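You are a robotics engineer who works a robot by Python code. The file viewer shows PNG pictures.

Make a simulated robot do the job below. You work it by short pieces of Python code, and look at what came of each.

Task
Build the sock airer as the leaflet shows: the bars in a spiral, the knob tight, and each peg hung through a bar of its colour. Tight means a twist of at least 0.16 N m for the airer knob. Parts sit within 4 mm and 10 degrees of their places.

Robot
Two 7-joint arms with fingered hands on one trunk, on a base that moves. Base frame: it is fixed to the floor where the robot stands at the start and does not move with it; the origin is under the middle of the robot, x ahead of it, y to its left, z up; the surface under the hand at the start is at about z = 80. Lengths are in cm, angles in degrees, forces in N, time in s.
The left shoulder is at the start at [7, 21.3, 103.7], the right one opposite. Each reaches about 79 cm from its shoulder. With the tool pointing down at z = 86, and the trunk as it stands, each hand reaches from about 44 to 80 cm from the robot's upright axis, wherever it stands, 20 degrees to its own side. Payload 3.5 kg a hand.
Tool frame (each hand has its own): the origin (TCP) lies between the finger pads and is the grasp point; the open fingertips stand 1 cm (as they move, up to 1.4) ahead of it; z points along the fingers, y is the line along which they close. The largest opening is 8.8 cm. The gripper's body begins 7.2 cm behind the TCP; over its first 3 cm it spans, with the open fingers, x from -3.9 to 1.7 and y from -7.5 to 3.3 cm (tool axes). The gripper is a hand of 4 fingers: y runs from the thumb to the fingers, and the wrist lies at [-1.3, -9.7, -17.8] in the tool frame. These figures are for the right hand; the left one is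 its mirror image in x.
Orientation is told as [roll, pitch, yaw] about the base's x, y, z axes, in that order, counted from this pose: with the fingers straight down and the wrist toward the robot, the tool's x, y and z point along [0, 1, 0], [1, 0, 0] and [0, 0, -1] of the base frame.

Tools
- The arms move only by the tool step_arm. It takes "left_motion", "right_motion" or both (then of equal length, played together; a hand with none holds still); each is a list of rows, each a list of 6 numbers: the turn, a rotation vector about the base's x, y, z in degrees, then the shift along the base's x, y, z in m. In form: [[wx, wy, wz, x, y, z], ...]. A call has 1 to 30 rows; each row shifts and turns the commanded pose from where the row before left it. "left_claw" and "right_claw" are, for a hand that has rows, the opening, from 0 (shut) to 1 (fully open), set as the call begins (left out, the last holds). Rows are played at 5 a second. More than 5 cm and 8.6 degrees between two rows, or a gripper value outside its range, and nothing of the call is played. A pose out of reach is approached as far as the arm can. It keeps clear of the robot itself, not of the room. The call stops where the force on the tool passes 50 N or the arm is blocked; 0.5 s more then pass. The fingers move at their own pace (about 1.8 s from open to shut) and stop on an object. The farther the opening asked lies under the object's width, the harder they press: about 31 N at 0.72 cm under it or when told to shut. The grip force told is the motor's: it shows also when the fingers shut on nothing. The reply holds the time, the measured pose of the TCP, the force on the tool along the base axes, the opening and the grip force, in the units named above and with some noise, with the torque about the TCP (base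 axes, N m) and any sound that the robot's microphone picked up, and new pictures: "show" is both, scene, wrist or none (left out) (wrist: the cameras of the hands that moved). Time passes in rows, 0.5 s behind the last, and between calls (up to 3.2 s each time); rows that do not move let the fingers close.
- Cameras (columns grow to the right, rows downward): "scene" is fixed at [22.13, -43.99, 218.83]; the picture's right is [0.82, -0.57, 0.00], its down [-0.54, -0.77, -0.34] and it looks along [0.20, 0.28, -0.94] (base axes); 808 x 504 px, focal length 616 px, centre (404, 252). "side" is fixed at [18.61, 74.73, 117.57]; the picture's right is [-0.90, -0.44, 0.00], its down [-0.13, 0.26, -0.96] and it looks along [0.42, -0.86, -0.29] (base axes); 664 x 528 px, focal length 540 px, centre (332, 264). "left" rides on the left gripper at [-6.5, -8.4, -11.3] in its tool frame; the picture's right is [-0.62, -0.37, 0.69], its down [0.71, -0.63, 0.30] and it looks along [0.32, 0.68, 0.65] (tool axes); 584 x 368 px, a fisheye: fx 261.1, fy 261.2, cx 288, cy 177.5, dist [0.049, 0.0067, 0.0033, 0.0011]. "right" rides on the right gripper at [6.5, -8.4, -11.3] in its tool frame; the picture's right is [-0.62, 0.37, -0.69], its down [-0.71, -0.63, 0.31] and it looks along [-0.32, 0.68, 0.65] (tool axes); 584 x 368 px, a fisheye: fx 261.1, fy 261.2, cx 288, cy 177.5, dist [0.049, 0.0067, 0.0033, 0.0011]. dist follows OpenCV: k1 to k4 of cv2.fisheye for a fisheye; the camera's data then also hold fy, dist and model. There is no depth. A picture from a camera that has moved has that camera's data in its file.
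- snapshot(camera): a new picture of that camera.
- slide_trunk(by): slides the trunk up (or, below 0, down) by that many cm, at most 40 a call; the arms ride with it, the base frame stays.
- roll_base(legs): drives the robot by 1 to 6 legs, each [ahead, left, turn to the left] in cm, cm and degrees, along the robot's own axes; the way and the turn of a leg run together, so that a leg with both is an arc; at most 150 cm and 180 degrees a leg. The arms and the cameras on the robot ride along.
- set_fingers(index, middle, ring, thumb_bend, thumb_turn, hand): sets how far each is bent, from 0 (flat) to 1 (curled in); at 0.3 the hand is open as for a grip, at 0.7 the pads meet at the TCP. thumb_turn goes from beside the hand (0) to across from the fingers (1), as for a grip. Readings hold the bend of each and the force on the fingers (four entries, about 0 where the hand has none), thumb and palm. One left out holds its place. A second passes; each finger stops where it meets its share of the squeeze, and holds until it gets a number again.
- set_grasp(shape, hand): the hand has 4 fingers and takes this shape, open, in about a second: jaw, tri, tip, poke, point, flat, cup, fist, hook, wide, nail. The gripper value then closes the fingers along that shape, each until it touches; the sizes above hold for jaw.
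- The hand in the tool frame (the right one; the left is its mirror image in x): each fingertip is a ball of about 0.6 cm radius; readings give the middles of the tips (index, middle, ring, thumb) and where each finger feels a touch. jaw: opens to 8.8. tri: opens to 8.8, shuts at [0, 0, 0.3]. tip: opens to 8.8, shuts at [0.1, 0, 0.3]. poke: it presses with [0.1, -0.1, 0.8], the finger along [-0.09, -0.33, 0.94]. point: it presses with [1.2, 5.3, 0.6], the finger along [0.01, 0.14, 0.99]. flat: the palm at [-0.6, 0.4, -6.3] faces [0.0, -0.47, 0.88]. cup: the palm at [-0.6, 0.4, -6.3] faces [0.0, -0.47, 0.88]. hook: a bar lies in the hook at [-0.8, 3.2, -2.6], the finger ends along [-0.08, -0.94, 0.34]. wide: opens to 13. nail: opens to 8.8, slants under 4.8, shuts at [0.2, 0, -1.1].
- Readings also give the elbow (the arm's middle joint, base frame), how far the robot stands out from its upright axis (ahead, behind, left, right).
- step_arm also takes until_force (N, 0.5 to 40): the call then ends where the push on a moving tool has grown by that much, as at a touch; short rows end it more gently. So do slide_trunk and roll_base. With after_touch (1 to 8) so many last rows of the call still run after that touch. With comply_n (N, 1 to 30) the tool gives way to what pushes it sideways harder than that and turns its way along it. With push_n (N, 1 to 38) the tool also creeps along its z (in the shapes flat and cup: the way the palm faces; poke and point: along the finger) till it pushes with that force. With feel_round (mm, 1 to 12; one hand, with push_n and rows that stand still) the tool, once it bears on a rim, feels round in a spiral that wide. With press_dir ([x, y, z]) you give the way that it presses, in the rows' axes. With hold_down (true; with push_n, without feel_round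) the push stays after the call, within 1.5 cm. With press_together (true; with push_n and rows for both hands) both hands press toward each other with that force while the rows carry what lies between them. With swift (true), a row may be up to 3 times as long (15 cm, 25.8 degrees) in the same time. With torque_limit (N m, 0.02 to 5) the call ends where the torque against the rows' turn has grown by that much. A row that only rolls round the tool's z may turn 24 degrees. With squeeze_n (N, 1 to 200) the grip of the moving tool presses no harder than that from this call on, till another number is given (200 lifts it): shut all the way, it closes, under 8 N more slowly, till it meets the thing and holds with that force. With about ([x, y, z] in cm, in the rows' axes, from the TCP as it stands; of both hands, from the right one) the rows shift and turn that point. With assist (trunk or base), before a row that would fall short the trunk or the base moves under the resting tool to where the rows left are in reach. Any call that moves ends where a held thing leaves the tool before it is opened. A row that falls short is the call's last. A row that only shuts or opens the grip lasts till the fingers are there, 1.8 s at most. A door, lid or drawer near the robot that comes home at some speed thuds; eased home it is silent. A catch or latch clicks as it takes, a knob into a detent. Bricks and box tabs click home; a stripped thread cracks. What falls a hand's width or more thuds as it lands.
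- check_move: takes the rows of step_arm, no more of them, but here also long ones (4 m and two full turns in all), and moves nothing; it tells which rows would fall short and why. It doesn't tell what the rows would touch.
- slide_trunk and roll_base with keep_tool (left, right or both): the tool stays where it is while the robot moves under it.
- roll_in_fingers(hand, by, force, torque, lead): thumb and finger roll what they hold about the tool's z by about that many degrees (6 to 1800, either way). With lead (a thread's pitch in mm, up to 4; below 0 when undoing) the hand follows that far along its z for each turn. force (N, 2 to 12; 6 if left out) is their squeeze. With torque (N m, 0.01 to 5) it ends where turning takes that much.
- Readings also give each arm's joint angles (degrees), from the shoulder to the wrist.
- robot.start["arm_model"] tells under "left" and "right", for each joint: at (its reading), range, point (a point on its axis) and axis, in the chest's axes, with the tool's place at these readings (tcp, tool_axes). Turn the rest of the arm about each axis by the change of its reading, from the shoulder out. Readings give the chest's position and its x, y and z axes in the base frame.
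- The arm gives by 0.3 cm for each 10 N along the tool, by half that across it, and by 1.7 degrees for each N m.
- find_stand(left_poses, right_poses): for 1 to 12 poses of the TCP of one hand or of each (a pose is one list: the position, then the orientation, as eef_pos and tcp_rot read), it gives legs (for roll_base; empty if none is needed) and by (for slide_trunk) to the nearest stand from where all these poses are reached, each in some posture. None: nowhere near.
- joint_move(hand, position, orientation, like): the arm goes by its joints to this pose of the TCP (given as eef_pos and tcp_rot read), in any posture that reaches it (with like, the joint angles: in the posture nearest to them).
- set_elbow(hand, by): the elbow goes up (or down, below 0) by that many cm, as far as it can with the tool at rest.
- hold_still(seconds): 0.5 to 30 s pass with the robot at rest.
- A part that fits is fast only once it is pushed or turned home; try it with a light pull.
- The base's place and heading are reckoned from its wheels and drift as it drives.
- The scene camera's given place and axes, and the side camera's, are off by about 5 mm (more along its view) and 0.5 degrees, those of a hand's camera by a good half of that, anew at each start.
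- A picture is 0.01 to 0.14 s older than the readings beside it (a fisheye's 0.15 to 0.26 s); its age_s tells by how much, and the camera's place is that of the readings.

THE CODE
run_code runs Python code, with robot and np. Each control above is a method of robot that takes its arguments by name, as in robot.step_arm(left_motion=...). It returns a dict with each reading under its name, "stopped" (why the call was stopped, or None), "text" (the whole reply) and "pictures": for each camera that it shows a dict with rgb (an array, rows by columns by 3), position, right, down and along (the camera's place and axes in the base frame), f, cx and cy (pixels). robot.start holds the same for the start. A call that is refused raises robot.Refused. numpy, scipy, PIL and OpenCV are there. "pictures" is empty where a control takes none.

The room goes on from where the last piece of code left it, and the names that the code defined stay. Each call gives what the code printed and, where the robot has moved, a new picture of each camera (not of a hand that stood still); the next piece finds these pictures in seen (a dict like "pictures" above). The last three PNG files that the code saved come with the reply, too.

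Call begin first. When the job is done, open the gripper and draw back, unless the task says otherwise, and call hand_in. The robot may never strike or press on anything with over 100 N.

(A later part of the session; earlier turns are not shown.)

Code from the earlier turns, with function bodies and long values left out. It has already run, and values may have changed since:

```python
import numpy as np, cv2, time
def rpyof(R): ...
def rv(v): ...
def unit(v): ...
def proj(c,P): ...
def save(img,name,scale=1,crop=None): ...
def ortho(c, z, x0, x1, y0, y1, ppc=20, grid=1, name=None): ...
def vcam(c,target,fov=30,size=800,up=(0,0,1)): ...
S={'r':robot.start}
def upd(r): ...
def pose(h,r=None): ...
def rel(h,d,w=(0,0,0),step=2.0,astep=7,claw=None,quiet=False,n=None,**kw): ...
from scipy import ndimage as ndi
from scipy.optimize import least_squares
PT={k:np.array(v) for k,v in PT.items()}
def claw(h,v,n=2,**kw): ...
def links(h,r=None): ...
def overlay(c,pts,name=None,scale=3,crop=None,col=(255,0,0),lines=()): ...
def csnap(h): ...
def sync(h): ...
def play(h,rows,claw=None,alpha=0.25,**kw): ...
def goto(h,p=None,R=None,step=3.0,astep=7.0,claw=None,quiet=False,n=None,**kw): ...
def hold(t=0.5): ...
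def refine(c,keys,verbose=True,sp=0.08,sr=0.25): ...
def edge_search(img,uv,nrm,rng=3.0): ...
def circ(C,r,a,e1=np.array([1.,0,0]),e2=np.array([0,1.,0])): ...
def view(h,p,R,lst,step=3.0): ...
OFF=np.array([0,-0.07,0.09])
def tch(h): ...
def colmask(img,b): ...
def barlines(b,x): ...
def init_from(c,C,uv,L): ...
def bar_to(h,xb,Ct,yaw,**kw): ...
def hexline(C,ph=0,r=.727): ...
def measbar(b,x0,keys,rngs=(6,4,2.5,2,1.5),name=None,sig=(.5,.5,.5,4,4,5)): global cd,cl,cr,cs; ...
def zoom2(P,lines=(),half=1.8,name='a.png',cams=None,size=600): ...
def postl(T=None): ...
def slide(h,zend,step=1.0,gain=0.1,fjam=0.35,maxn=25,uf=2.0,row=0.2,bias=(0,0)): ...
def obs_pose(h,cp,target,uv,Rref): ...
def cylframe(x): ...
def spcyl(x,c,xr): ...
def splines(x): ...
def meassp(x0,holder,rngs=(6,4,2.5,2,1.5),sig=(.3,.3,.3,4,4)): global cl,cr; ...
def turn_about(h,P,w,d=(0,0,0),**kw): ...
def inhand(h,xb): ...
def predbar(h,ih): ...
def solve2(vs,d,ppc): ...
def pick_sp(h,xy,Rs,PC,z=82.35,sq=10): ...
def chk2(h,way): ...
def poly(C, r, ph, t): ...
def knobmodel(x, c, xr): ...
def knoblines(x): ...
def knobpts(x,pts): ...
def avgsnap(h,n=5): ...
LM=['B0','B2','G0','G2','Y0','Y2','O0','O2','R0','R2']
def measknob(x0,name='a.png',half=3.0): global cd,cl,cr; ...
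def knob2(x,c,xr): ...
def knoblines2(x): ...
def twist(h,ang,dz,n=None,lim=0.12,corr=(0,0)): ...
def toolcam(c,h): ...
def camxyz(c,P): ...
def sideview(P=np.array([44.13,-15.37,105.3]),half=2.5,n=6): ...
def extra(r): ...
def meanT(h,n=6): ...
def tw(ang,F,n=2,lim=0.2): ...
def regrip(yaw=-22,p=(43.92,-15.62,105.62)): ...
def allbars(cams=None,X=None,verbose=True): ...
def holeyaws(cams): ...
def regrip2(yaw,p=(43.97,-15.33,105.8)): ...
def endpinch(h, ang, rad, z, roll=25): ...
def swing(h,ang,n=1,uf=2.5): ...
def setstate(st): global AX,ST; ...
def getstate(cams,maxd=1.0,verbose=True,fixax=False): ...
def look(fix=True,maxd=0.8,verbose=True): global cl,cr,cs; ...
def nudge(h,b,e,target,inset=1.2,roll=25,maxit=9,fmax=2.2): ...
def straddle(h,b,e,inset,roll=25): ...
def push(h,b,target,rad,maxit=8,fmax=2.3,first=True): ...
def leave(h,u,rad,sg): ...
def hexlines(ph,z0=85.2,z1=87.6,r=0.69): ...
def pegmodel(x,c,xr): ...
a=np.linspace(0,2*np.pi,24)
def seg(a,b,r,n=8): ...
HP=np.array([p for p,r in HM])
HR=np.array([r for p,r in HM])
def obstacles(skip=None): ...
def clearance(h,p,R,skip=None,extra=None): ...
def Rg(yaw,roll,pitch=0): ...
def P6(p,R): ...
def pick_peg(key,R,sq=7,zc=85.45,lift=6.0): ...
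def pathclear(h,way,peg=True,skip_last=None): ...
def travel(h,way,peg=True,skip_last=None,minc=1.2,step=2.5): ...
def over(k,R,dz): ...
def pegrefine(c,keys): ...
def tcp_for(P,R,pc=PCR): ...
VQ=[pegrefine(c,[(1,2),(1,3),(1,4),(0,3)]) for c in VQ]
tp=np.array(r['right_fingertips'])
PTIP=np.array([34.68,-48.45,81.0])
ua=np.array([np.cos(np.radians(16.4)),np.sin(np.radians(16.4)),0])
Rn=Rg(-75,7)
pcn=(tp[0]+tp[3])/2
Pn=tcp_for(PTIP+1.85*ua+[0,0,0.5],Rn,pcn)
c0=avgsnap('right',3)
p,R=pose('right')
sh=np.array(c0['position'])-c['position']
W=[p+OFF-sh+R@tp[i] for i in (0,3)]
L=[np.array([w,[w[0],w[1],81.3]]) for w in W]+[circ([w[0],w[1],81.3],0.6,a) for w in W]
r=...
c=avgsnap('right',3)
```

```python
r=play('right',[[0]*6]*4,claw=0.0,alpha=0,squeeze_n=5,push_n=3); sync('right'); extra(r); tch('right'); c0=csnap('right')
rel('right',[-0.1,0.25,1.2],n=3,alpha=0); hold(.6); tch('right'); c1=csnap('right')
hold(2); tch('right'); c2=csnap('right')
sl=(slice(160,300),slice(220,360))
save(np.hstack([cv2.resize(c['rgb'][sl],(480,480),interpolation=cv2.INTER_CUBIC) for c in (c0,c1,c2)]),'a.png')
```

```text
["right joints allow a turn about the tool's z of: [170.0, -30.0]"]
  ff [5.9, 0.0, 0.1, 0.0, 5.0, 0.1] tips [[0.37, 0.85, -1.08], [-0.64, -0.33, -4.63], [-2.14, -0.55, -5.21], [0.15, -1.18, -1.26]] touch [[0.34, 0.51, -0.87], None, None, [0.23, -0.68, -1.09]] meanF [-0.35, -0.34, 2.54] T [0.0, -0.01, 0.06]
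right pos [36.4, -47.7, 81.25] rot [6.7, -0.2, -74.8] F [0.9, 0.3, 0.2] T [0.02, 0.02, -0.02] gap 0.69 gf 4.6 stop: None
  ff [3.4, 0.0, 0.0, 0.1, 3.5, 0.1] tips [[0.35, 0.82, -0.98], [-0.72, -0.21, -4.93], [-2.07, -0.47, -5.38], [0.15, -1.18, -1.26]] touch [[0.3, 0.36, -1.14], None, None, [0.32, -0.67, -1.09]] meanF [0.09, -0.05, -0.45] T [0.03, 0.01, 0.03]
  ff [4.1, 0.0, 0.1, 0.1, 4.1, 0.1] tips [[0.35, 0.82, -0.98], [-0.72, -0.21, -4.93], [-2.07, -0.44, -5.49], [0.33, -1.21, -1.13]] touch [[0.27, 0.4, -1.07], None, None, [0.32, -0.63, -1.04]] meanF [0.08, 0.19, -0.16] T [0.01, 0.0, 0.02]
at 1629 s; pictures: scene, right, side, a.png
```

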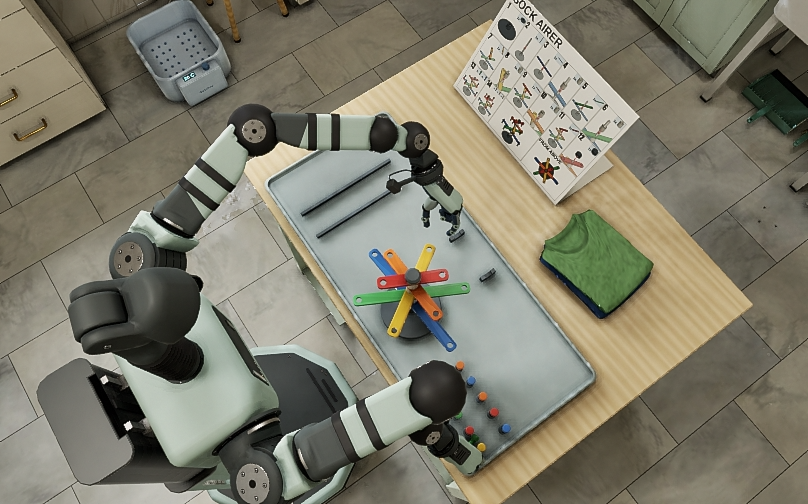

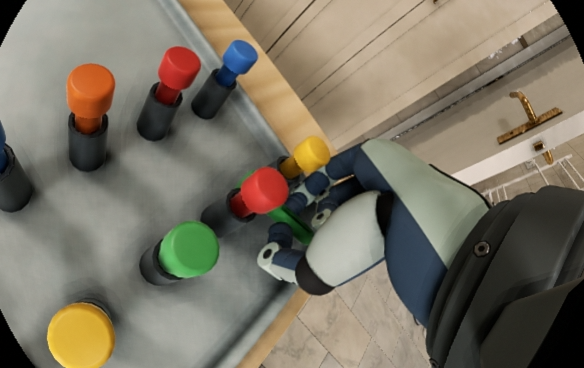

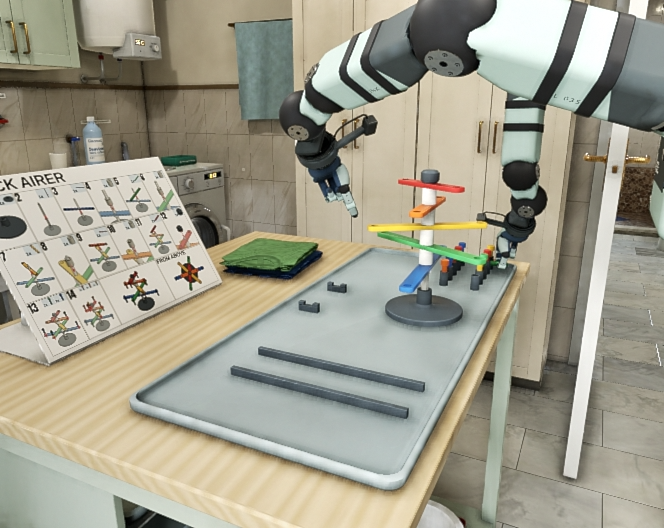

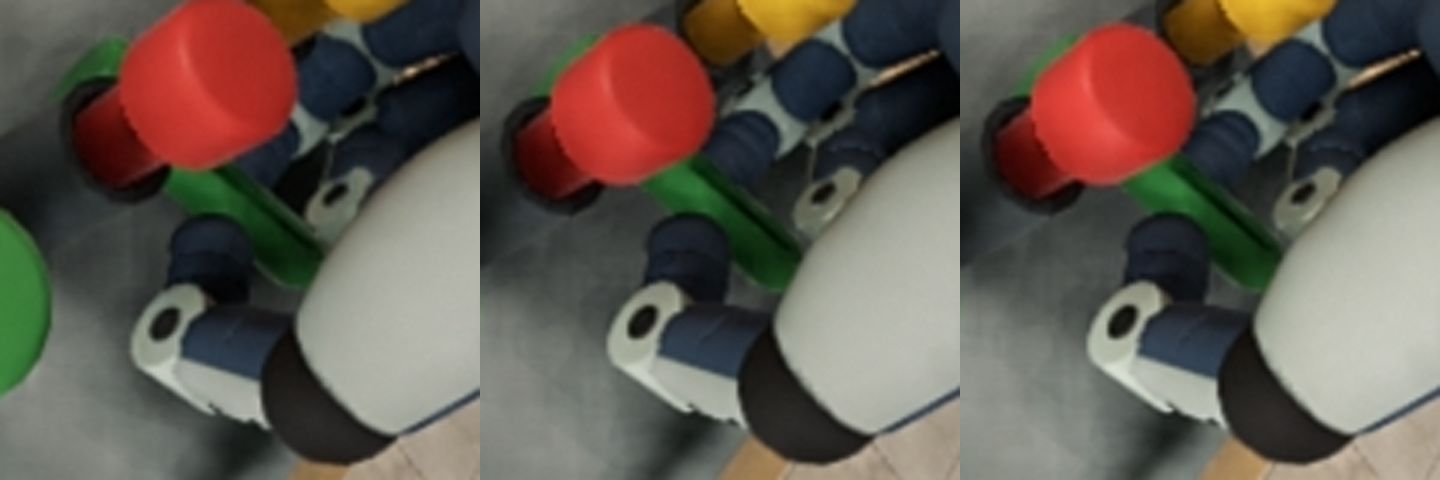

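```python
r=rel('right',[-0.1,0.15,6.6],step=0.8,until_force=2.5,alpha=0); tch('right'); assert not r['stopped']
c0=csnap('right')
r=goto('right',[44,-46,88.5],Rg(-65,7),step=1.2,quiet=True); assert not r['stopped']
r=goto('right',[55,-43,87.5],Rg(-45,7),step=1.2,quiet=True); assert not r['stopped']
r=goto('right',[57,-42,83.5],Rg(-30,7),step=1.0,quiet=True); hold(.6); tch('right'); c1=csnap('right')
sl=(slice(160,300),slice(220,360))
save(np.hstack([cv2.resize(c['rgb'][sl],(560,560),interpolation=cv2.INTER_CUBIC) for c in (c0,c1)]),'a.png')
```

```text
right pos [36.38, -47.46, 87.67] rot [6.8, -0.2, -74.8] F [0.3, 0.4, 0.1] T [-0.02, 0.01, -0.01] gap 0.62 gf 4.9 stop: None
  ff [4.1, 0.0, 0.0, 0.0, 4.2, 0.0] tips [[0.25, 0.79, -1.06], [-0.72, -0.21, -4.93], [-2.07, -0.44, -5.49], [0.33, -1.21, -1.13]] touch [[0.34, 0.41, -1.06], None, None, [0.34, -0.71, -1.07]] meanF None T [-0.02, 0.01, -0.01]
  ff [4.1, 0.0, 0.0, 0.1, 4.1, 0.1] tips [[0.25, 0.79, -1.06], [-0.72, -0.21, -4.93], [-2.07, -0.44, -5.49], [0.33, -1.21, -1.13]] touch [[0.29, 0.45, -1.06], None, None, [0.26, -0.64, -1.15]] meanF [-0.54, 0.04, -0.36] T [-0.01, 0.01, -0.03]
at 1639 s; pictures: scene, right, side, a.png
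```

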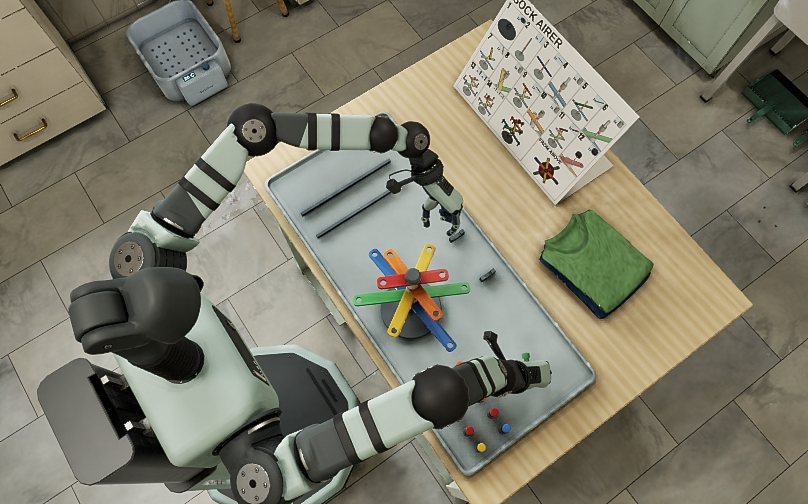

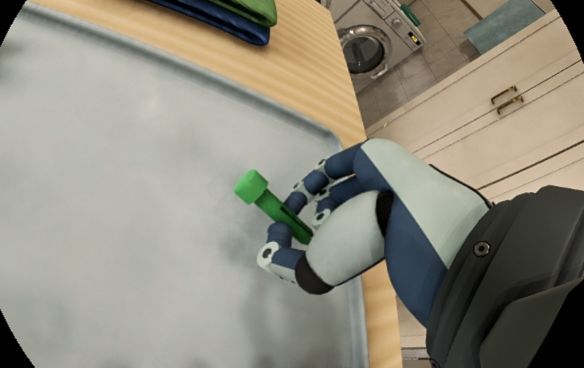

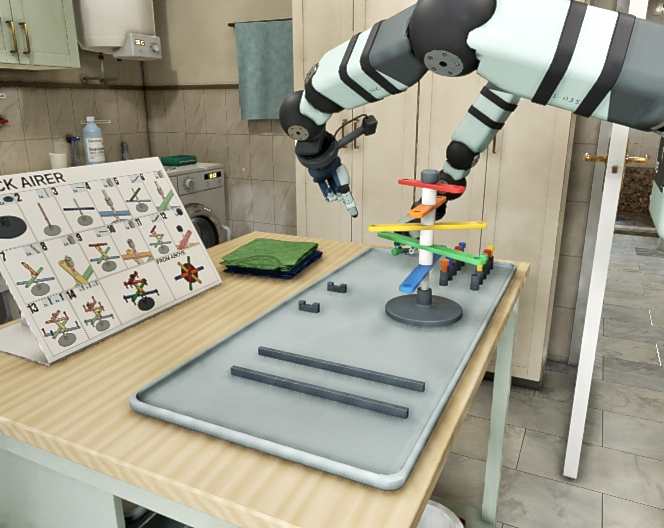

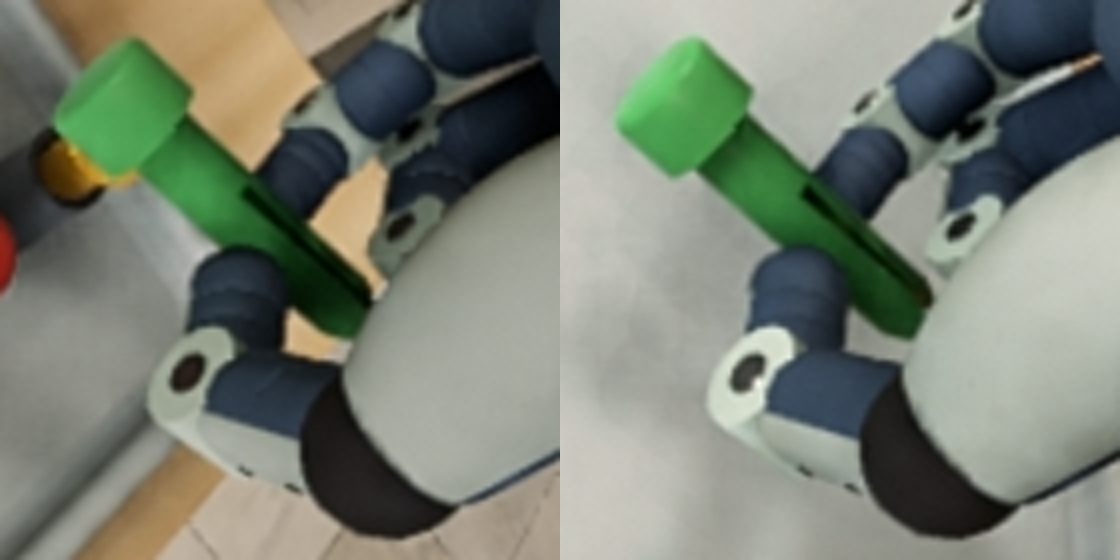

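```python
PL=5.5; PH=1.13; RS=0.535; RH=0.81
PA={'A0':np.array([0,0,1.])}
def pegaxis(x):
    A=PA['A0']; e1=unit(np.cross(A,[0,1,0.]) if abs(A[1])<.9 else np.cross([1.,0,0],A)); 
    if A[2]>0.9: e1=unit(np.cross([0,1,0.],A))
    e2=np.cross(A,e1); return unit(A+np.radians(x[3])*e1+np.radians(x[4])*e2)
def pegfull(x,c,xr):
    A=pegaxis(x); C=np.array(x[:3]); v=unit(np.array(c['position'])-(C-2.5*A)); s=unit(np.cross(A,v)); n=np.cross(s,A)  # n: toward the camera, across the axis
    up=v@A; P=[];Q=[]
    def ring(d,r,a): 
        f=lambda a: C-d*A+r*(np.cos(a)[:,None]*n+np.sin(a)[:,None]*s); P.append(f(a)); Q.append(f(a+.05))
    def side(r,ds):
        for sg in (1,-1): P.append(C-ds[:,None]*A+sg*r*s); Q.append(C-(ds[:,None]+.1)*A+sg*r*s)
    hid=(RH-RS)*abs(up)/max(np.sqrt(1-up*up),.2)+0.55*abs(up)
    side(RS,np.linspace(PH+0.25+(hid if up>0 else 0),PL-0.9,10)); side(RH,np.linspace(0.25,PH-0.2,3))
    ring(0.03,RH-0.03,(np.pi if up>0 else 0)+np.linspace(-1.1,1.1,7))
    Pp,Qq=np.vstack(P),np.vstack(Q)
    return Pp,Qq
def peglines(x):
    A=pegaxis(x); e1=unit(np.cross(A,[0.3,0.9,0.1])); e2=np.cross(A,e1); a=np.linspace(0,2*np.pi,25); C=np.array(x[:3])
    return [C-d*A+r*(np.cos(a)[:,None]*e1+np.sin(a)[:,None]*e2) for d,r in ((0,RH),(PH,RH),(PL-0.6,RS),(PL,0.33))]+[np.array([C,C-PL*A])]
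def fitpeg(x0,cams,col,sig=(.4,.4,.4,8,8),rngs=(6,4,2.5,2,1.5),verbose=True):
    cc=[]
    for c in cams:
        m=colmask(c['rgb'],col); md=ndi.binary_dilation(m,iterations=2); d=dict(c); d['_m']=md; cc.append(d)
    x=np.array(x0,float); sig=np.array(sig,float)
    for rng in rngs:
        T=[]
        for c in cc:
            P,P2=pegfull(x,c,x); uv=proj(c,P); tg=proj(c,P2)-uv; tg/=np.linalg.norm(tg,axis=1,keepdims=True)+1e-9
            nr=np.stack([tg[:,1],-tg[:,0]],1); H,W=c['rgb'].shape[:2]
            o,g=edge_search(c['rgb'].astype(np.float32),uv,nr,rng if c.get('model') else min(rng,2.0)); tu=uv+o[:,None]*nr
            ok=(g>6)&(uv[:,0]>4)&(uv[:,0]<W-4)&(uv[:,1]>4)&(uv[:,1]<H-4)
            ii=np.clip(np.round(tu).astype(int),0,[W-1,H-1]); ok&=c['_m'][ii[:,1],ii[:,0]]
            T.append((c,tu,nr,ok))
        s=least_squares(lambda y: np.concatenate([((proj(c,pegfull(y,c,y)[0])-tu)*nr).sum(1)[ok]/0.5 for c,tu,nr,ok in T]+[(y-x0)/sig]),x,loss='cauchy'); x=s.x
    k=0; info=[]
    for c,tu,nr,ok in T:
        r=s.fun[k:k+ok.sum()]*.5; k+=ok.sum(); info.append((int(ok.sum()),round(float(np.median(np.abs(r))),2) if len(r) else None))
    if verbose: print('peg top',x[:3].round(2),'axis',pegaxis(x).round(3),'tip',(x[:3]-PL*pegaxis(x)).round(2),info)
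    return x
def showpeg(x,cams,half=4,size=450,name='a.png',extra=(),P=None):
    P=x[:3]-2.8*pegaxis(x) if P is None else P
    vv=[vcam(c,P,np.degrees(2*half/np.linalg.norm(c['position']-P)),size) for c in cams]
    save(np.hstack([overlay(v,[],None,1,lines=peglines(x)+list(extra)) for v in vv]),name); return vv
p,R=pose('right'); G=p+OFF+R@[0.3,-0.1,-1.08]; A=R@unit(np.array([1,0.02,0.05])); PA['A0']=A
cr=avgsnap('right',3); cs=avgsnap('scene',3); cl=avgsnap('left',3)
xp=fitpeg(np.r_[G+3.3*A,0,0],[cr],'g',sig=(.3,.3,.1,10,10))
showpeg(xp,[cr,cs,cl]); At=R.T@pegaxis(xp); Ct=R.T@(xp[:3]-p-OFF); print('in tool',Ct.round(2),At.round(3))
print('left at G0',[(yaw,round(min(clearance('left',PT['G0']+[0,0,dz],Rg(yaw,0),'g') for dz in (1.2,3.5,6)),1)) for yaw in (-80,-90,-100,-110,-120,-135)])
```

```text
peg top [ 58.6  -38.68  84.8 ] axis [0.431 0.895 0.112] tip [ 56.23 -43.6   84.18] [(22, 0.16)]
in tool [ 3.69 -0.33 -0.93] [ 0.997 -0.079  0.013]
left at G0 [(-80, np.float64(-0.9)), (-90, np.float64(0.9)), (-100, np.float64(1.6)), (-110, np.float64(2.1)), (-120, np.float64(2.4)), (-135, np.float64(2.0))]
at 1639 s; pictures: a.png
```

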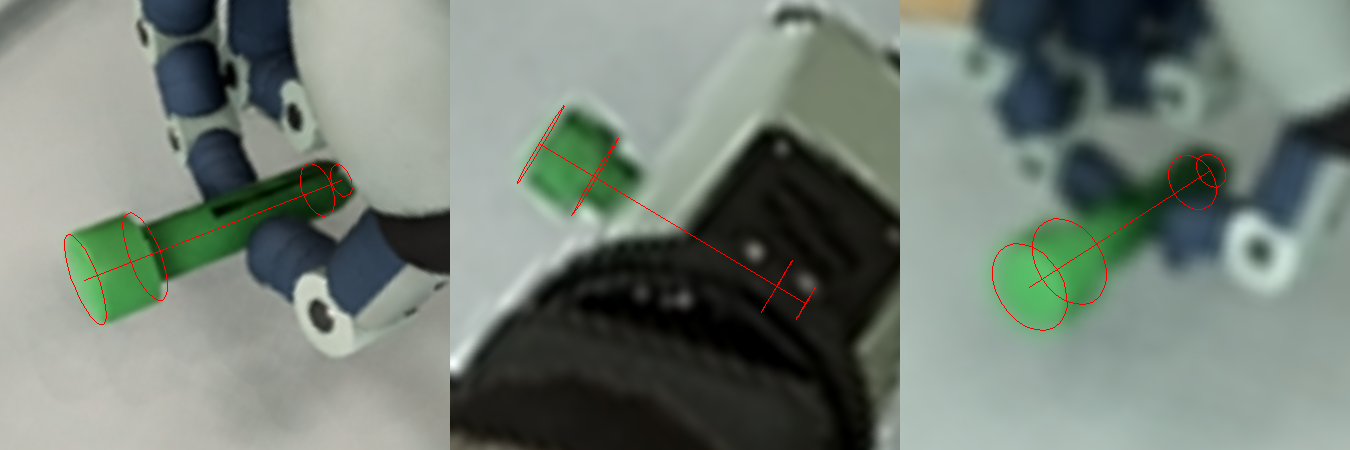

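```python
def align(a,b):
    a=unit(a); b=unit(b); ax=np.cross(a,b); return rv(unit(ax)*np.degrees(np.arctan2(np.linalg.norm(ax),a@b))) if np.linalg.norm(ax)>1e-6 else np.eye(3)
HT=np.array([59.5,-30.5,96.0]); Rr=Rg(5,90); Rr=align(Rr@At,[0,0,1])@Rr; Pr=HT-Rr@Ct-OFF
RL_=Rg(-115,0); PCT=np.array([0.0,-0.2,0.3]); Pl=HT-[0,0,0.6]-OFF-RL_@PCT
wayR=[(np.array([58,-41,90.]),Rg(-15,25)),(np.array([59,-37,94.]),Rg(0,60)),(Pr,Rr)]
wayL=[(np.array([60,-12,106.]),Rg(-85,-10)),(Pl+[0,0,7],RL_),(Pl,RL_)]
print(Pr,rpyof(Rr),pathclear('right',wayR,False),chk2('right',wayR)); print(Pl,pathclear('left',wayL,False),chk2('left',wayL))
def hpts(h,p,R): return (HP*([-1,1,1] if h=='left' else [1,1,1]))@R.T+p
D=np.linalg.norm(hpts('left',Pl,RL_)[:,None]-hpts('right',Pr,Rr)[None],axis=2)-HR[:,None]-HR[None]; print('hand-hand',D.min(),'lowest right',(hpts('right',Pr,Rr)[:,2]-HR).min())
print(chk2('left',wayL+[(Pl+[0,0,6],RL_),(over('G0',RL_,6.2),RL_),(over('G0',RL_,1.2),RL_)]))
```

```text
[ 59.456 -29.448  92.218] [90.767  4.543  5.03 ] [6.2, 11.6, 6.7] every row is in reach
[ 59.415 -30.611  95.61 ] [3.0, 7.9, 4.6] left hand would fall short: row 2, 3, 4, 5 (row 2: the arm is stretched; short by 1.0 cm and 4.0 degrees; no clear posture reaches the last pose from here; it does with the base 20.0 cm ahead and 0.0 to the left; with assist the robot looks for a place from which the rows are in reach)
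hand-hand 1.4762858924836146 lowest right 87.71189444158239
left hand would fall short: row 2, 3, 4, 5, 6, 7, 8 (row 2: the arm is stretched; short by 1.0 cm and 4.0 degrees; another posture of the arm reaches the last pose; with assist the robot looks for a place from which the rows are in reach)
at 1639 s; pictures: scene, side
```

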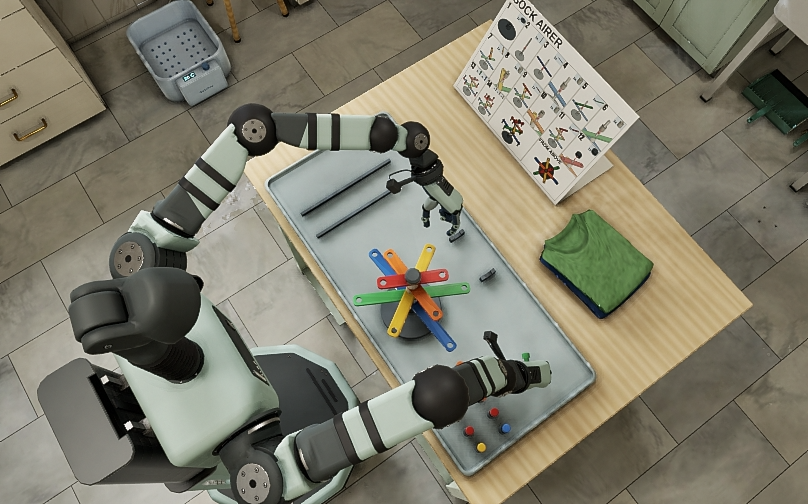

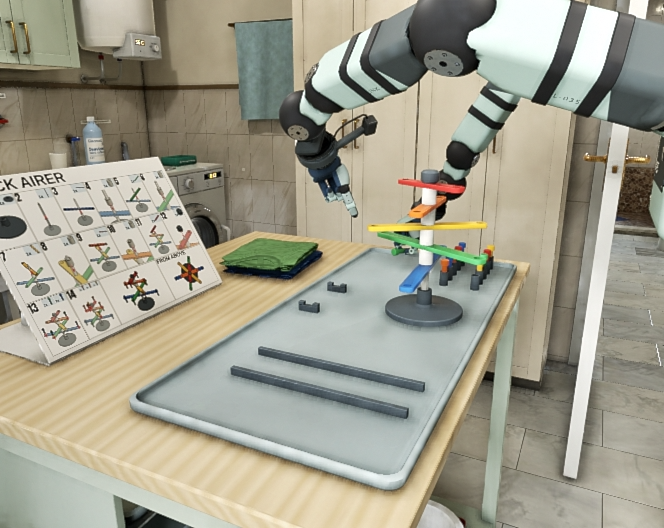

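```python
for k in ('G0','G2','B0'):
    for roll,pitch in ((0,0),(10,0),(-10,0),(0,-10)):
        print(k,roll,pitch,[(yaw,float(round(min(clearance('left',PT[k]+[0,0,dz],Rg(yaw,roll,pitch),k[0].lower()) for dz in (1.2,3.5,6)),1))) for yaw in (-135,-120,-100,-60,-30,0,30,45,60,80)])
for yaw in (-100,-110,-120):
    R=Rg(yaw,0); print('G0',yaw,chk2('left',[(np.array([57,-12,106.]),Rg(-80,0)),(over('G0',R,6.2),R),(over('G0',R,1.2),R)])[:230])
for yaw in (45,60):
    R=Rg(yaw,0); print('G2',yaw,chk2('left',[(np.array([50,5,110.]),Rg(-20,0)),(np.array([38,0,105.]),Rg(30,0)),(over('G2',R,6.2),R),(over('G2',R,1.2),R)])[:230])
for H,yaw in (((58,-28,97),-60),((57,-28,99),-70),((57,-29,102),-60),((56,-30,102),-50)):
    R=Rg(yaw,0); way=[(np.array([58,-12,108.]),Rg(-60,0)),(np.array(H)+[0,0,7.],R),(np.array(H,float),R)]; print(H,yaw,pathclear('left',way,False),chk2('left',way)[:200])
```

```text
G0 0 0 [(-135, 2.0), (-120, 2.4), (-100, 1.6), (-60, -2.5), (-30, -2.5), (0, -2.0), (30, -0.9), (45, -0.3), (60, 0.2), (80, -0.2)]
G0 10 0 [(-135, 0.4), (-120, 0.8), (-100, -0.1), (-60, -1.8), (-30, -2.2), (0, -0.9), (30, 0.8), (45, 1.5), (60, 1.4), (80, 1.0)]
G0 -10 0 [(-135, 3.5), (-120, 3.9), (-100, 2.6), (-60, -1.5), (-30, -1.8), (0, -2.6), (30, -2.8), (45, -1.8), (60, -1.3), (80, -1.3)]
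G0 0 -10 [(-135, 2.2), (-120, 2.4), (-100, 1.9), (-60, -2.2), (-30, -3.1), (0, -2.9), (30, -0.9), (45, -0.2), (60, 0.2), (80, 0.0)]
G2 0 0 [(-135, -0.3), (-120, 0.2), (-100, -0.2), (-60, -1.0), (-30, -1.0), (0, -0.2), (30, 1.5), (45, 2.0), (60, 2.4), (80, 1.6)]
G2 10 0 [(-135, 1.5), (-120, 1.4), (-100, 1.0), (-60, -0.4), (-30, -0.9), (0, -0.9), (30, 0.2), (45, 0.4), (60, 0.8), (80, -0.1)]
G2 -10 0 [(-135, -1.8), (-120, -1.3), (-100, -1.3), (-60, -1.1), (-30, -1.0), (0, 0.5), (30, 2.5), (45, 3.5), (60, 3.9), (80, 2.6)]
G2 0 -10 [(-135, -0.2), (-120, 0.2), (-100, 0.0), (-60, -0.1), (-30, -0.2), (0, 0.2), (30, 1.7), (45, 2.2), (60, 2.4), (80, 1.9)]
B0 0 0 [(-135, -1.0), (-120, -1.0), (-100, -0.7), (-60, -0.6), (-30, 1.3), (0, 2.3), (30, -2.6), (45, -2.6), (60, -2.9), (80, -1.8)]
B0 10 0 [(-135, -0.0), (-120, -0.4), (-100, -0.6), (-60, -0.9), (-30, 0.2), (0, 0.8), (30, -2.2), (45, -2.7), (60, -2.1), (80, -2.5)]
B0 -10 0 [(-135, -1.3), (-120, -1.5), (-100, -1.0), (-60, 0.1), (-30, 2.2), (0, 3.6), (30, -1.7), (45, -2.4), (60, -1.8), (80, -1.2)]
B0 0 -10 [(-135, -0.2), (-120, -0.1), (-100, -0.0), (-60, 0.1), (-30, 1.4), (0, 2.4), (30, -1.6), (45, -2.0), (60, -3.3), (80, -2.9)]
G0 -100 every row is in reach
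G0 -110 every row is in reach
G0 -120 left hand would fall short: row 4, 5 (row 4: the arm is stretched; short by 0.8 cm and 3.0 degrees; no clear posture reaches the last pose from here; it does with the base 10.0 cm ahead and 0.0 to the left; it does with the tool t
G2 45 left hand would fall short: row 7 (row 7: the arm would meet the robot's body; short by 1.0 cm and 0.0 degrees; the last pose is in reach with the trunk moved by -10.0 cm; with assist the robot looks for a place from which the row
G2 60 left hand would fall short: row 6, 7 (row 6: the arm would meet the robot's body; short by 2.9 cm and 7.0 degrees; the last pose is in reach with the trunk moved by -15.0 cm; with assist the robot looks for a place from which the 
(58, -28, 97) -60 [3.0, 4.5, 3.8] every row is in reach
(57, -28, 99) -70 [3.0, 4.7, 4.2] every row is in reach
(57, -29, 102) -60 [3.0, 5.6, 5.7] left hand would fall short: row 3 (row 3: the arm would meet the robot's body; short by 0.8 cm and 0.0 degrees; another posture of the arm reaches the last pose; with assist the robot looks for a plac
(56, -30, 102) -50 [3.0, 5.0, 6.2] left hand would fall short: row 3, 4 (row 3: the arm would meet the robot's body; short by 1.4 cm and 1.0 degrees; another posture of the arm reaches the last pose; with assist the robot looks for a p
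at 1639 s; pictures: scene, side
```

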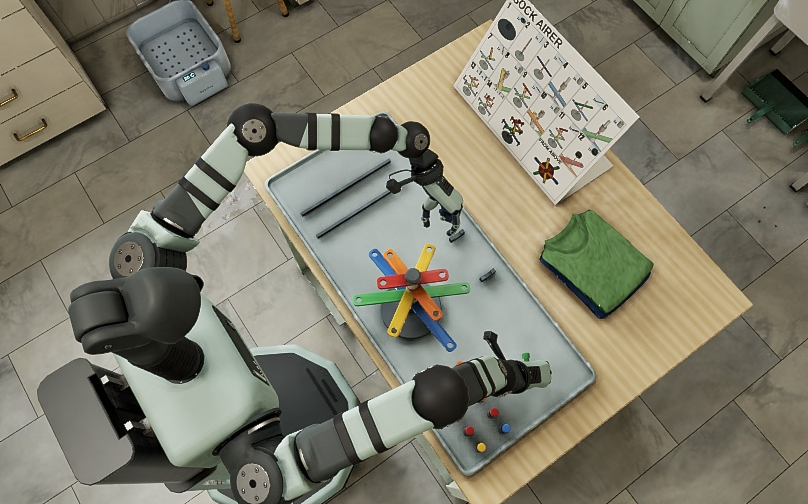

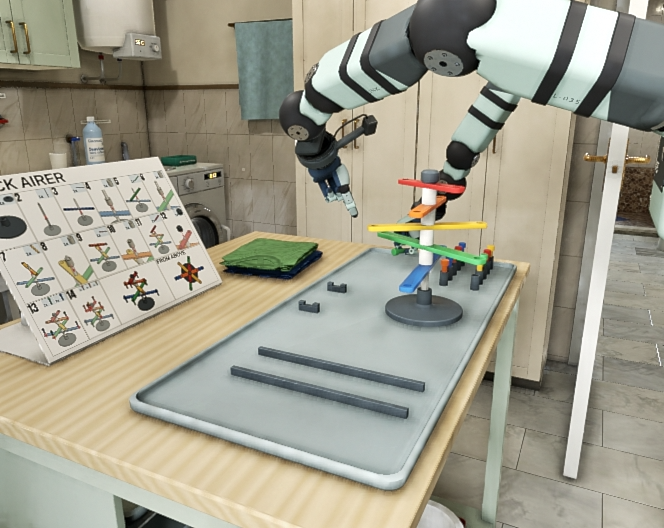

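```python
HT=np.array([57.8,-27.8,98.8]); Pr=HT-Rr@Ct-OFF; RL_=Rg(-72,0); Pl=HT-[0,0,0.6]-OFF-RL_@PCT
wayR=[(np.array([58,-41,90.]),Rg(-15,25)),(np.array([59,-37,95.]),Rg(0,60)),(Pr+[0.5,-3,0.5],Rr),(Pr,Rr)]
D=np.linalg.norm(hpts('left',Pl,RL_)[:,None]-hpts('right',Pr,Rr)[None],axis=2)-HR[:,None]-HR[None]; print('hand-hand',D.min())
goto('left',[58,-8,106],Rg(-60,-10),quiet=True)
r=robot.set_grasp(shape='tri',hand='left'); upd(r); claw('left',0.34,n=6)
travel('right',wayR,peg=False,step=1.5); hold(.5); tch('right'); links('right')
travel('left',[(np.array([58.5,-16,107.]),Rg(-68,0)),(Pl+[0,0,6],RL_),(Pl+[0,0,2.6],RL_)],peg=False); hold(1); links('left')
PA['A0']=np.array([0,0,1.])
cl=refine(avgsnap('left',3),LM); cr=refine(avgsnap('right',3),LM); cd=avgsnap('side',3)
xp=fitpeg(np.r_[HT,0,0],[cl,cr,cd],'g'); showpeg(xp,[cl,cr,cd]); print(S['r']['left_fingertips'])
```

```text
hand-hand 1.8398676341127638
clear [6.2, 11.6, 7.0, 4.0] every row is in reach
  ff [4.5, 0.1, 0.0, 0.1, 4.5, 0.2] tips [[0.38, 0.73, -0.99], [-0.72, -0.21, -4.93], [-2.07, -0.44, -5.49], [0.22, -1.21, -1.15]] touch [[0.28, 0.41, -1.11], None, None, [0.31, -0.7, -1.11]] meanF [0.43, 0.14, -0.02] T [0.01, -0.02, 0.01]
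right q [81.8, 39.8, 38.4, 61.8, -60.8, -23.3, 21.9] elbow [ 28.5 -50.  110.3] j5 [ 43.5 -49.7  93.7] j6 [ 49.4 -45.5  94.4] j7 [ 52.3 -40.8  94.2] tcp [ 57.6 -26.9  95.2]
clear [7.2, 5.2, 5.5] every row is in reach
left q [108.3, -20.3, 43.0, 32.4, 12.8, -49.0, -59.4] elbow [ 31.6  -1.9 122.4] j5 [ 49.7 -15.  121.1] j6 [ 55.8 -18.4 119. ] j7 [ 56.8 -21.5 114.6] tcp [ 57.7 -28.  101.3]
refine ['B2', 'G0'] [-0.083 -0.025 -0.039  0.058 -0.083 -0.134] maxres 0.6
refine ['G0'] [-0.006 -0.015  0.005  0.054 -0.014  0.02 ] maxres 0.1
peg top [ 57.86 -27.93  98.71] axis [0.006 0.035 0.999] tip [ 57.83 -28.12  93.22] [(29, 0.38), (14, 0.12), (33, 0.22)]
[[-0.72, 2.09, 0.34], [0.66, 2.14, 0.3], [2.1, -0.68, -4.61], [-0.07, -2.1, 0.19]]
at 1657 s; pictures: scene, right, left, side, a.png
```

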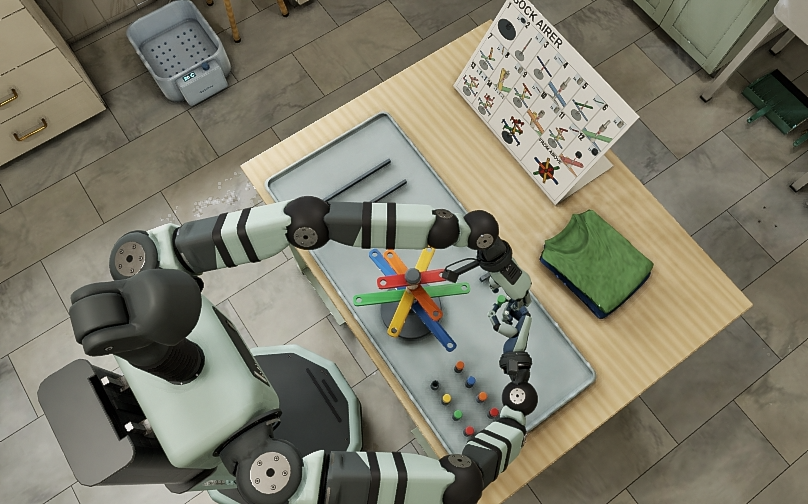

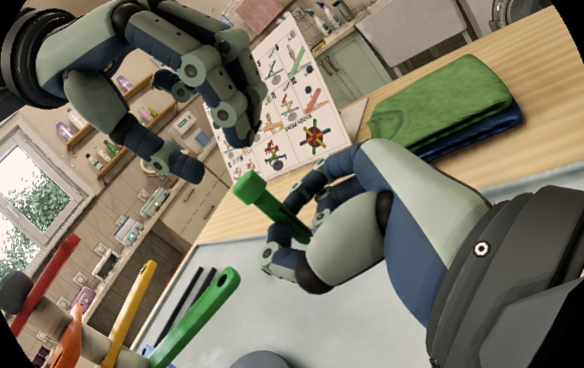

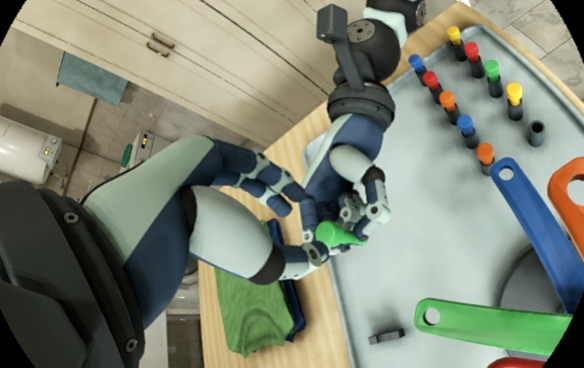

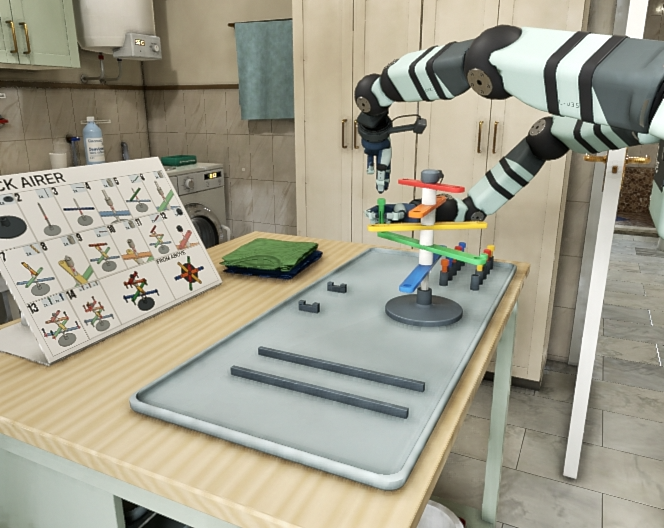

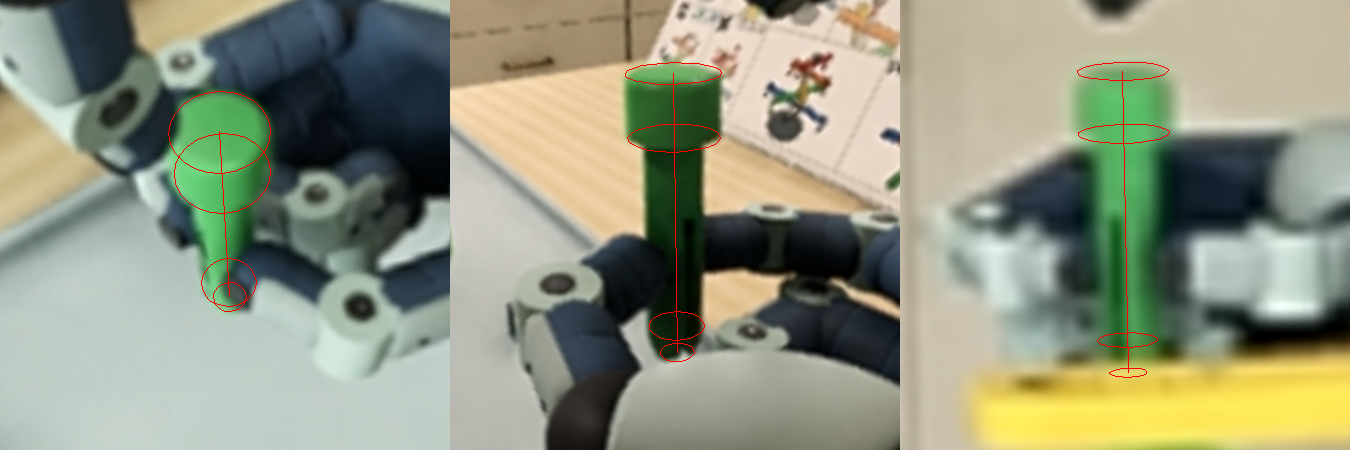

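```python
def intool(h,c,P):
    c0=csnap(h); p,R=pose(h); Q=np.array(c0['position'])+camxyz(c,P)@np.array([c0['right'],c0['down'],c0['along']]); return R.T@(Q-p-OFF)
PCT=np.array([-0.02,-0.06,0.29])
Hc=xp[:3]-0.58*pegaxis(xp); t=intool('left',cl,Hc); print(t); p,R=pose('left'); d=R@(t-PCT); print(d)
rel('left',[d[0]*.9,d[1]*.9,-0.8],n=2,quiet=True,alpha=0)
r=rel('left',[0,0,d[2]+0.8],step=0.4,until_force=2.0,alpha=0); hold(1)
cl=refine(avgsnap('left',3),LM); cr=refine(avgsnap('right',3),LM); cd=avgsnap('side',3)
xp=fitpeg(xp,[cl,cr,cd],'g'); showpeg(xp,[cl,cr,cd],half=3,P=xp[:3]-[0,0,1]); Hc=xp[:3]-0.58*pegaxis(xp); t=intool('left',cl,Hc); print(t)
```

```text
[-0.004 -0.245  3.161]
[-0.035  0.173 -2.872]
left pos [57.73, -27.91, 98.14] rot [0.1, -0.1, -72.0] F [1.0, -0.2, -0.1] T [0.02, -0.06, 0.01] gap 3.14 gf 0.0 stop: None
refine ['B2', 'G0'] [-0.002 -0.067 -0.034  0.143  0.065 -0.194] maxres 0.3
refine ['G0'] [-0.006 -0.016  0.005  0.056 -0.016  0.021] maxres 0.1
peg top [ 57.87 -27.9   98.72] axis [0.01  0.042 0.999] tip [ 57.82 -28.13  93.22] [(27, 0.36), (13, 0.2), (22, 0.38)]
[ 0.226 -0.044  0.165]
at 1660 s; pictures: scene, left, side, a.png
```

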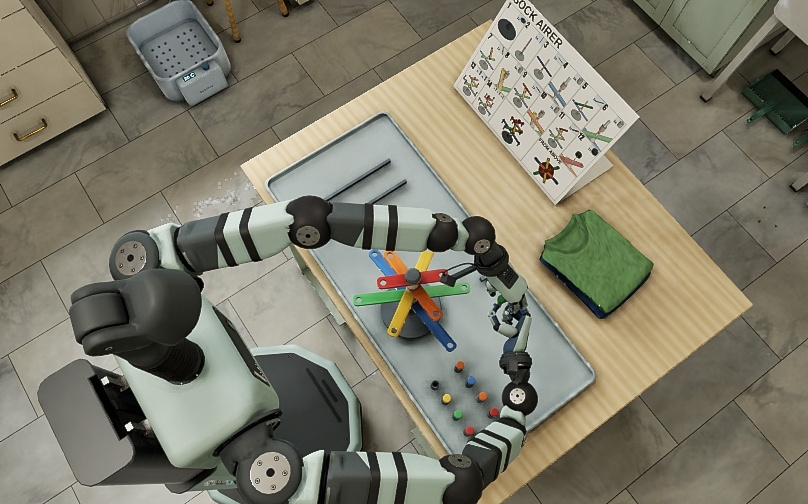

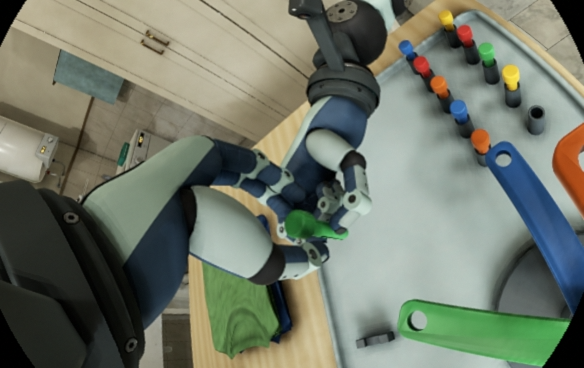

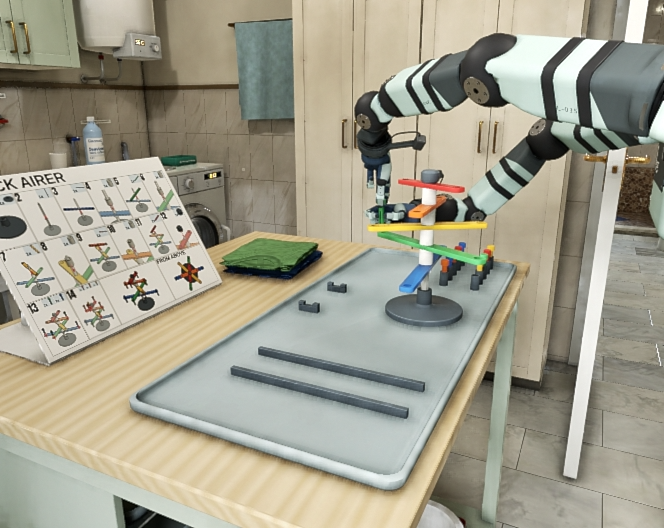

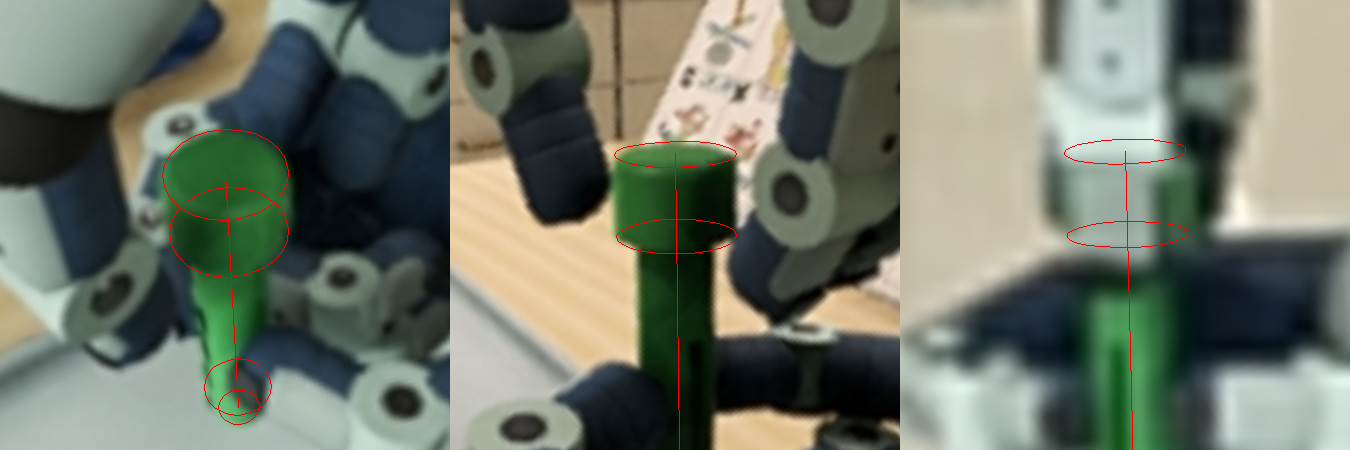

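```python
p,R=pose('left'); rel('left',R@np.array([0.05,0,-0.07]),n=1,quiet=True,alpha=0)
claw('left',0.0,n=3,squeeze_n=7); hold(.6); tch('left'); tch('right'); c0=csnap('left'); d0=csnap('right')
ff=S['r']['left_finger forces']
if min(ff[0],ff[1])>1.2 and ff[4]>3:
    claw('right',0.3,n=4); hold(.6); tch('left'); c1=csnap('left'); d1=csnap('right')
    hold(4); tch('left'); c2=csnap('left'); d2=csnap('right')
    f=lambda c,sl: cv2.resize(c['rgb'][sl],(420,420),interpolation=cv2.INTER_CUBIC)
    save(np.vstack([np.hstack([f(c,(slice(160,280),slice(250,370))) for c in (c0,c1,c2)]),np.hstack([f(c,(slice(140,260),slice(200,320))) for c in (d0,d1,d2)])]),'a.png')
```

```text
ff [3.9, 2.8, 0.1, 0.0, 5.7, 0.0] tips [[-0.78, 0.89, 0.49], [0.76, 0.72, 0.34], [2.09, -0.43, -5.4], [0.0, -1.34, 0.19]] touch [[-0.62, 0.61, 0.41], [0.44, 0.47, 0.37], None, [0.0, -1.03, 0.25]] meanF [0.18, -0.31, 0.42] T [0.01, 0.0, -0.01]
  ff [4.4, 0.1, 0.0, 0.1, 4.5, 0.0] tips [[0.38, 0.73, -0.99], [-0.72, -0.21, -4.93], [-2.07, -0.44, -5.49], [0.22, -1.21, -1.15]] touch [[0.41, 0.44, -0.95], None, None, [0.38, -0.63, -1.11]] meanF [0.09, 0.61, -0.1] T [0.03, -0.01, -0.02]
  ff [3.8, 2.9, 0.1, 0.1, 6.5, 0.0] tips [[-0.78, 0.89, 0.49], [0.8, 0.85, 0.29], [2.11, -0.36, -5.51], [0.0, -1.34, 0.19]] touch [[-0.57, 0.61, 0.43], [0.53, 0.55, 0.32], None, [0.0, -0.91, 0.14]] meanF [-0.14, -0.01, -0.23] T [0.02, -0.02, 0.04]
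  ff [3.9, 2.7, 0.0, 0.1, 6.5, 0.0] tips [[-0.82, 0.9, 0.42], [0.67, 0.88, 0.34], [2.11, -0.36, -5.51], [0.1, -1.38, 0.3]] touch [[-0.58, 0.56, 0.35], [0.57, 0.49, 0.39], None, [0.12, -0.95, 0.36]] meanF [0.05, 0.02, -0.01] T [0.03, 0.01, -0.01]
at 1670 s; pictures: scene, right, left, side, a.png
```

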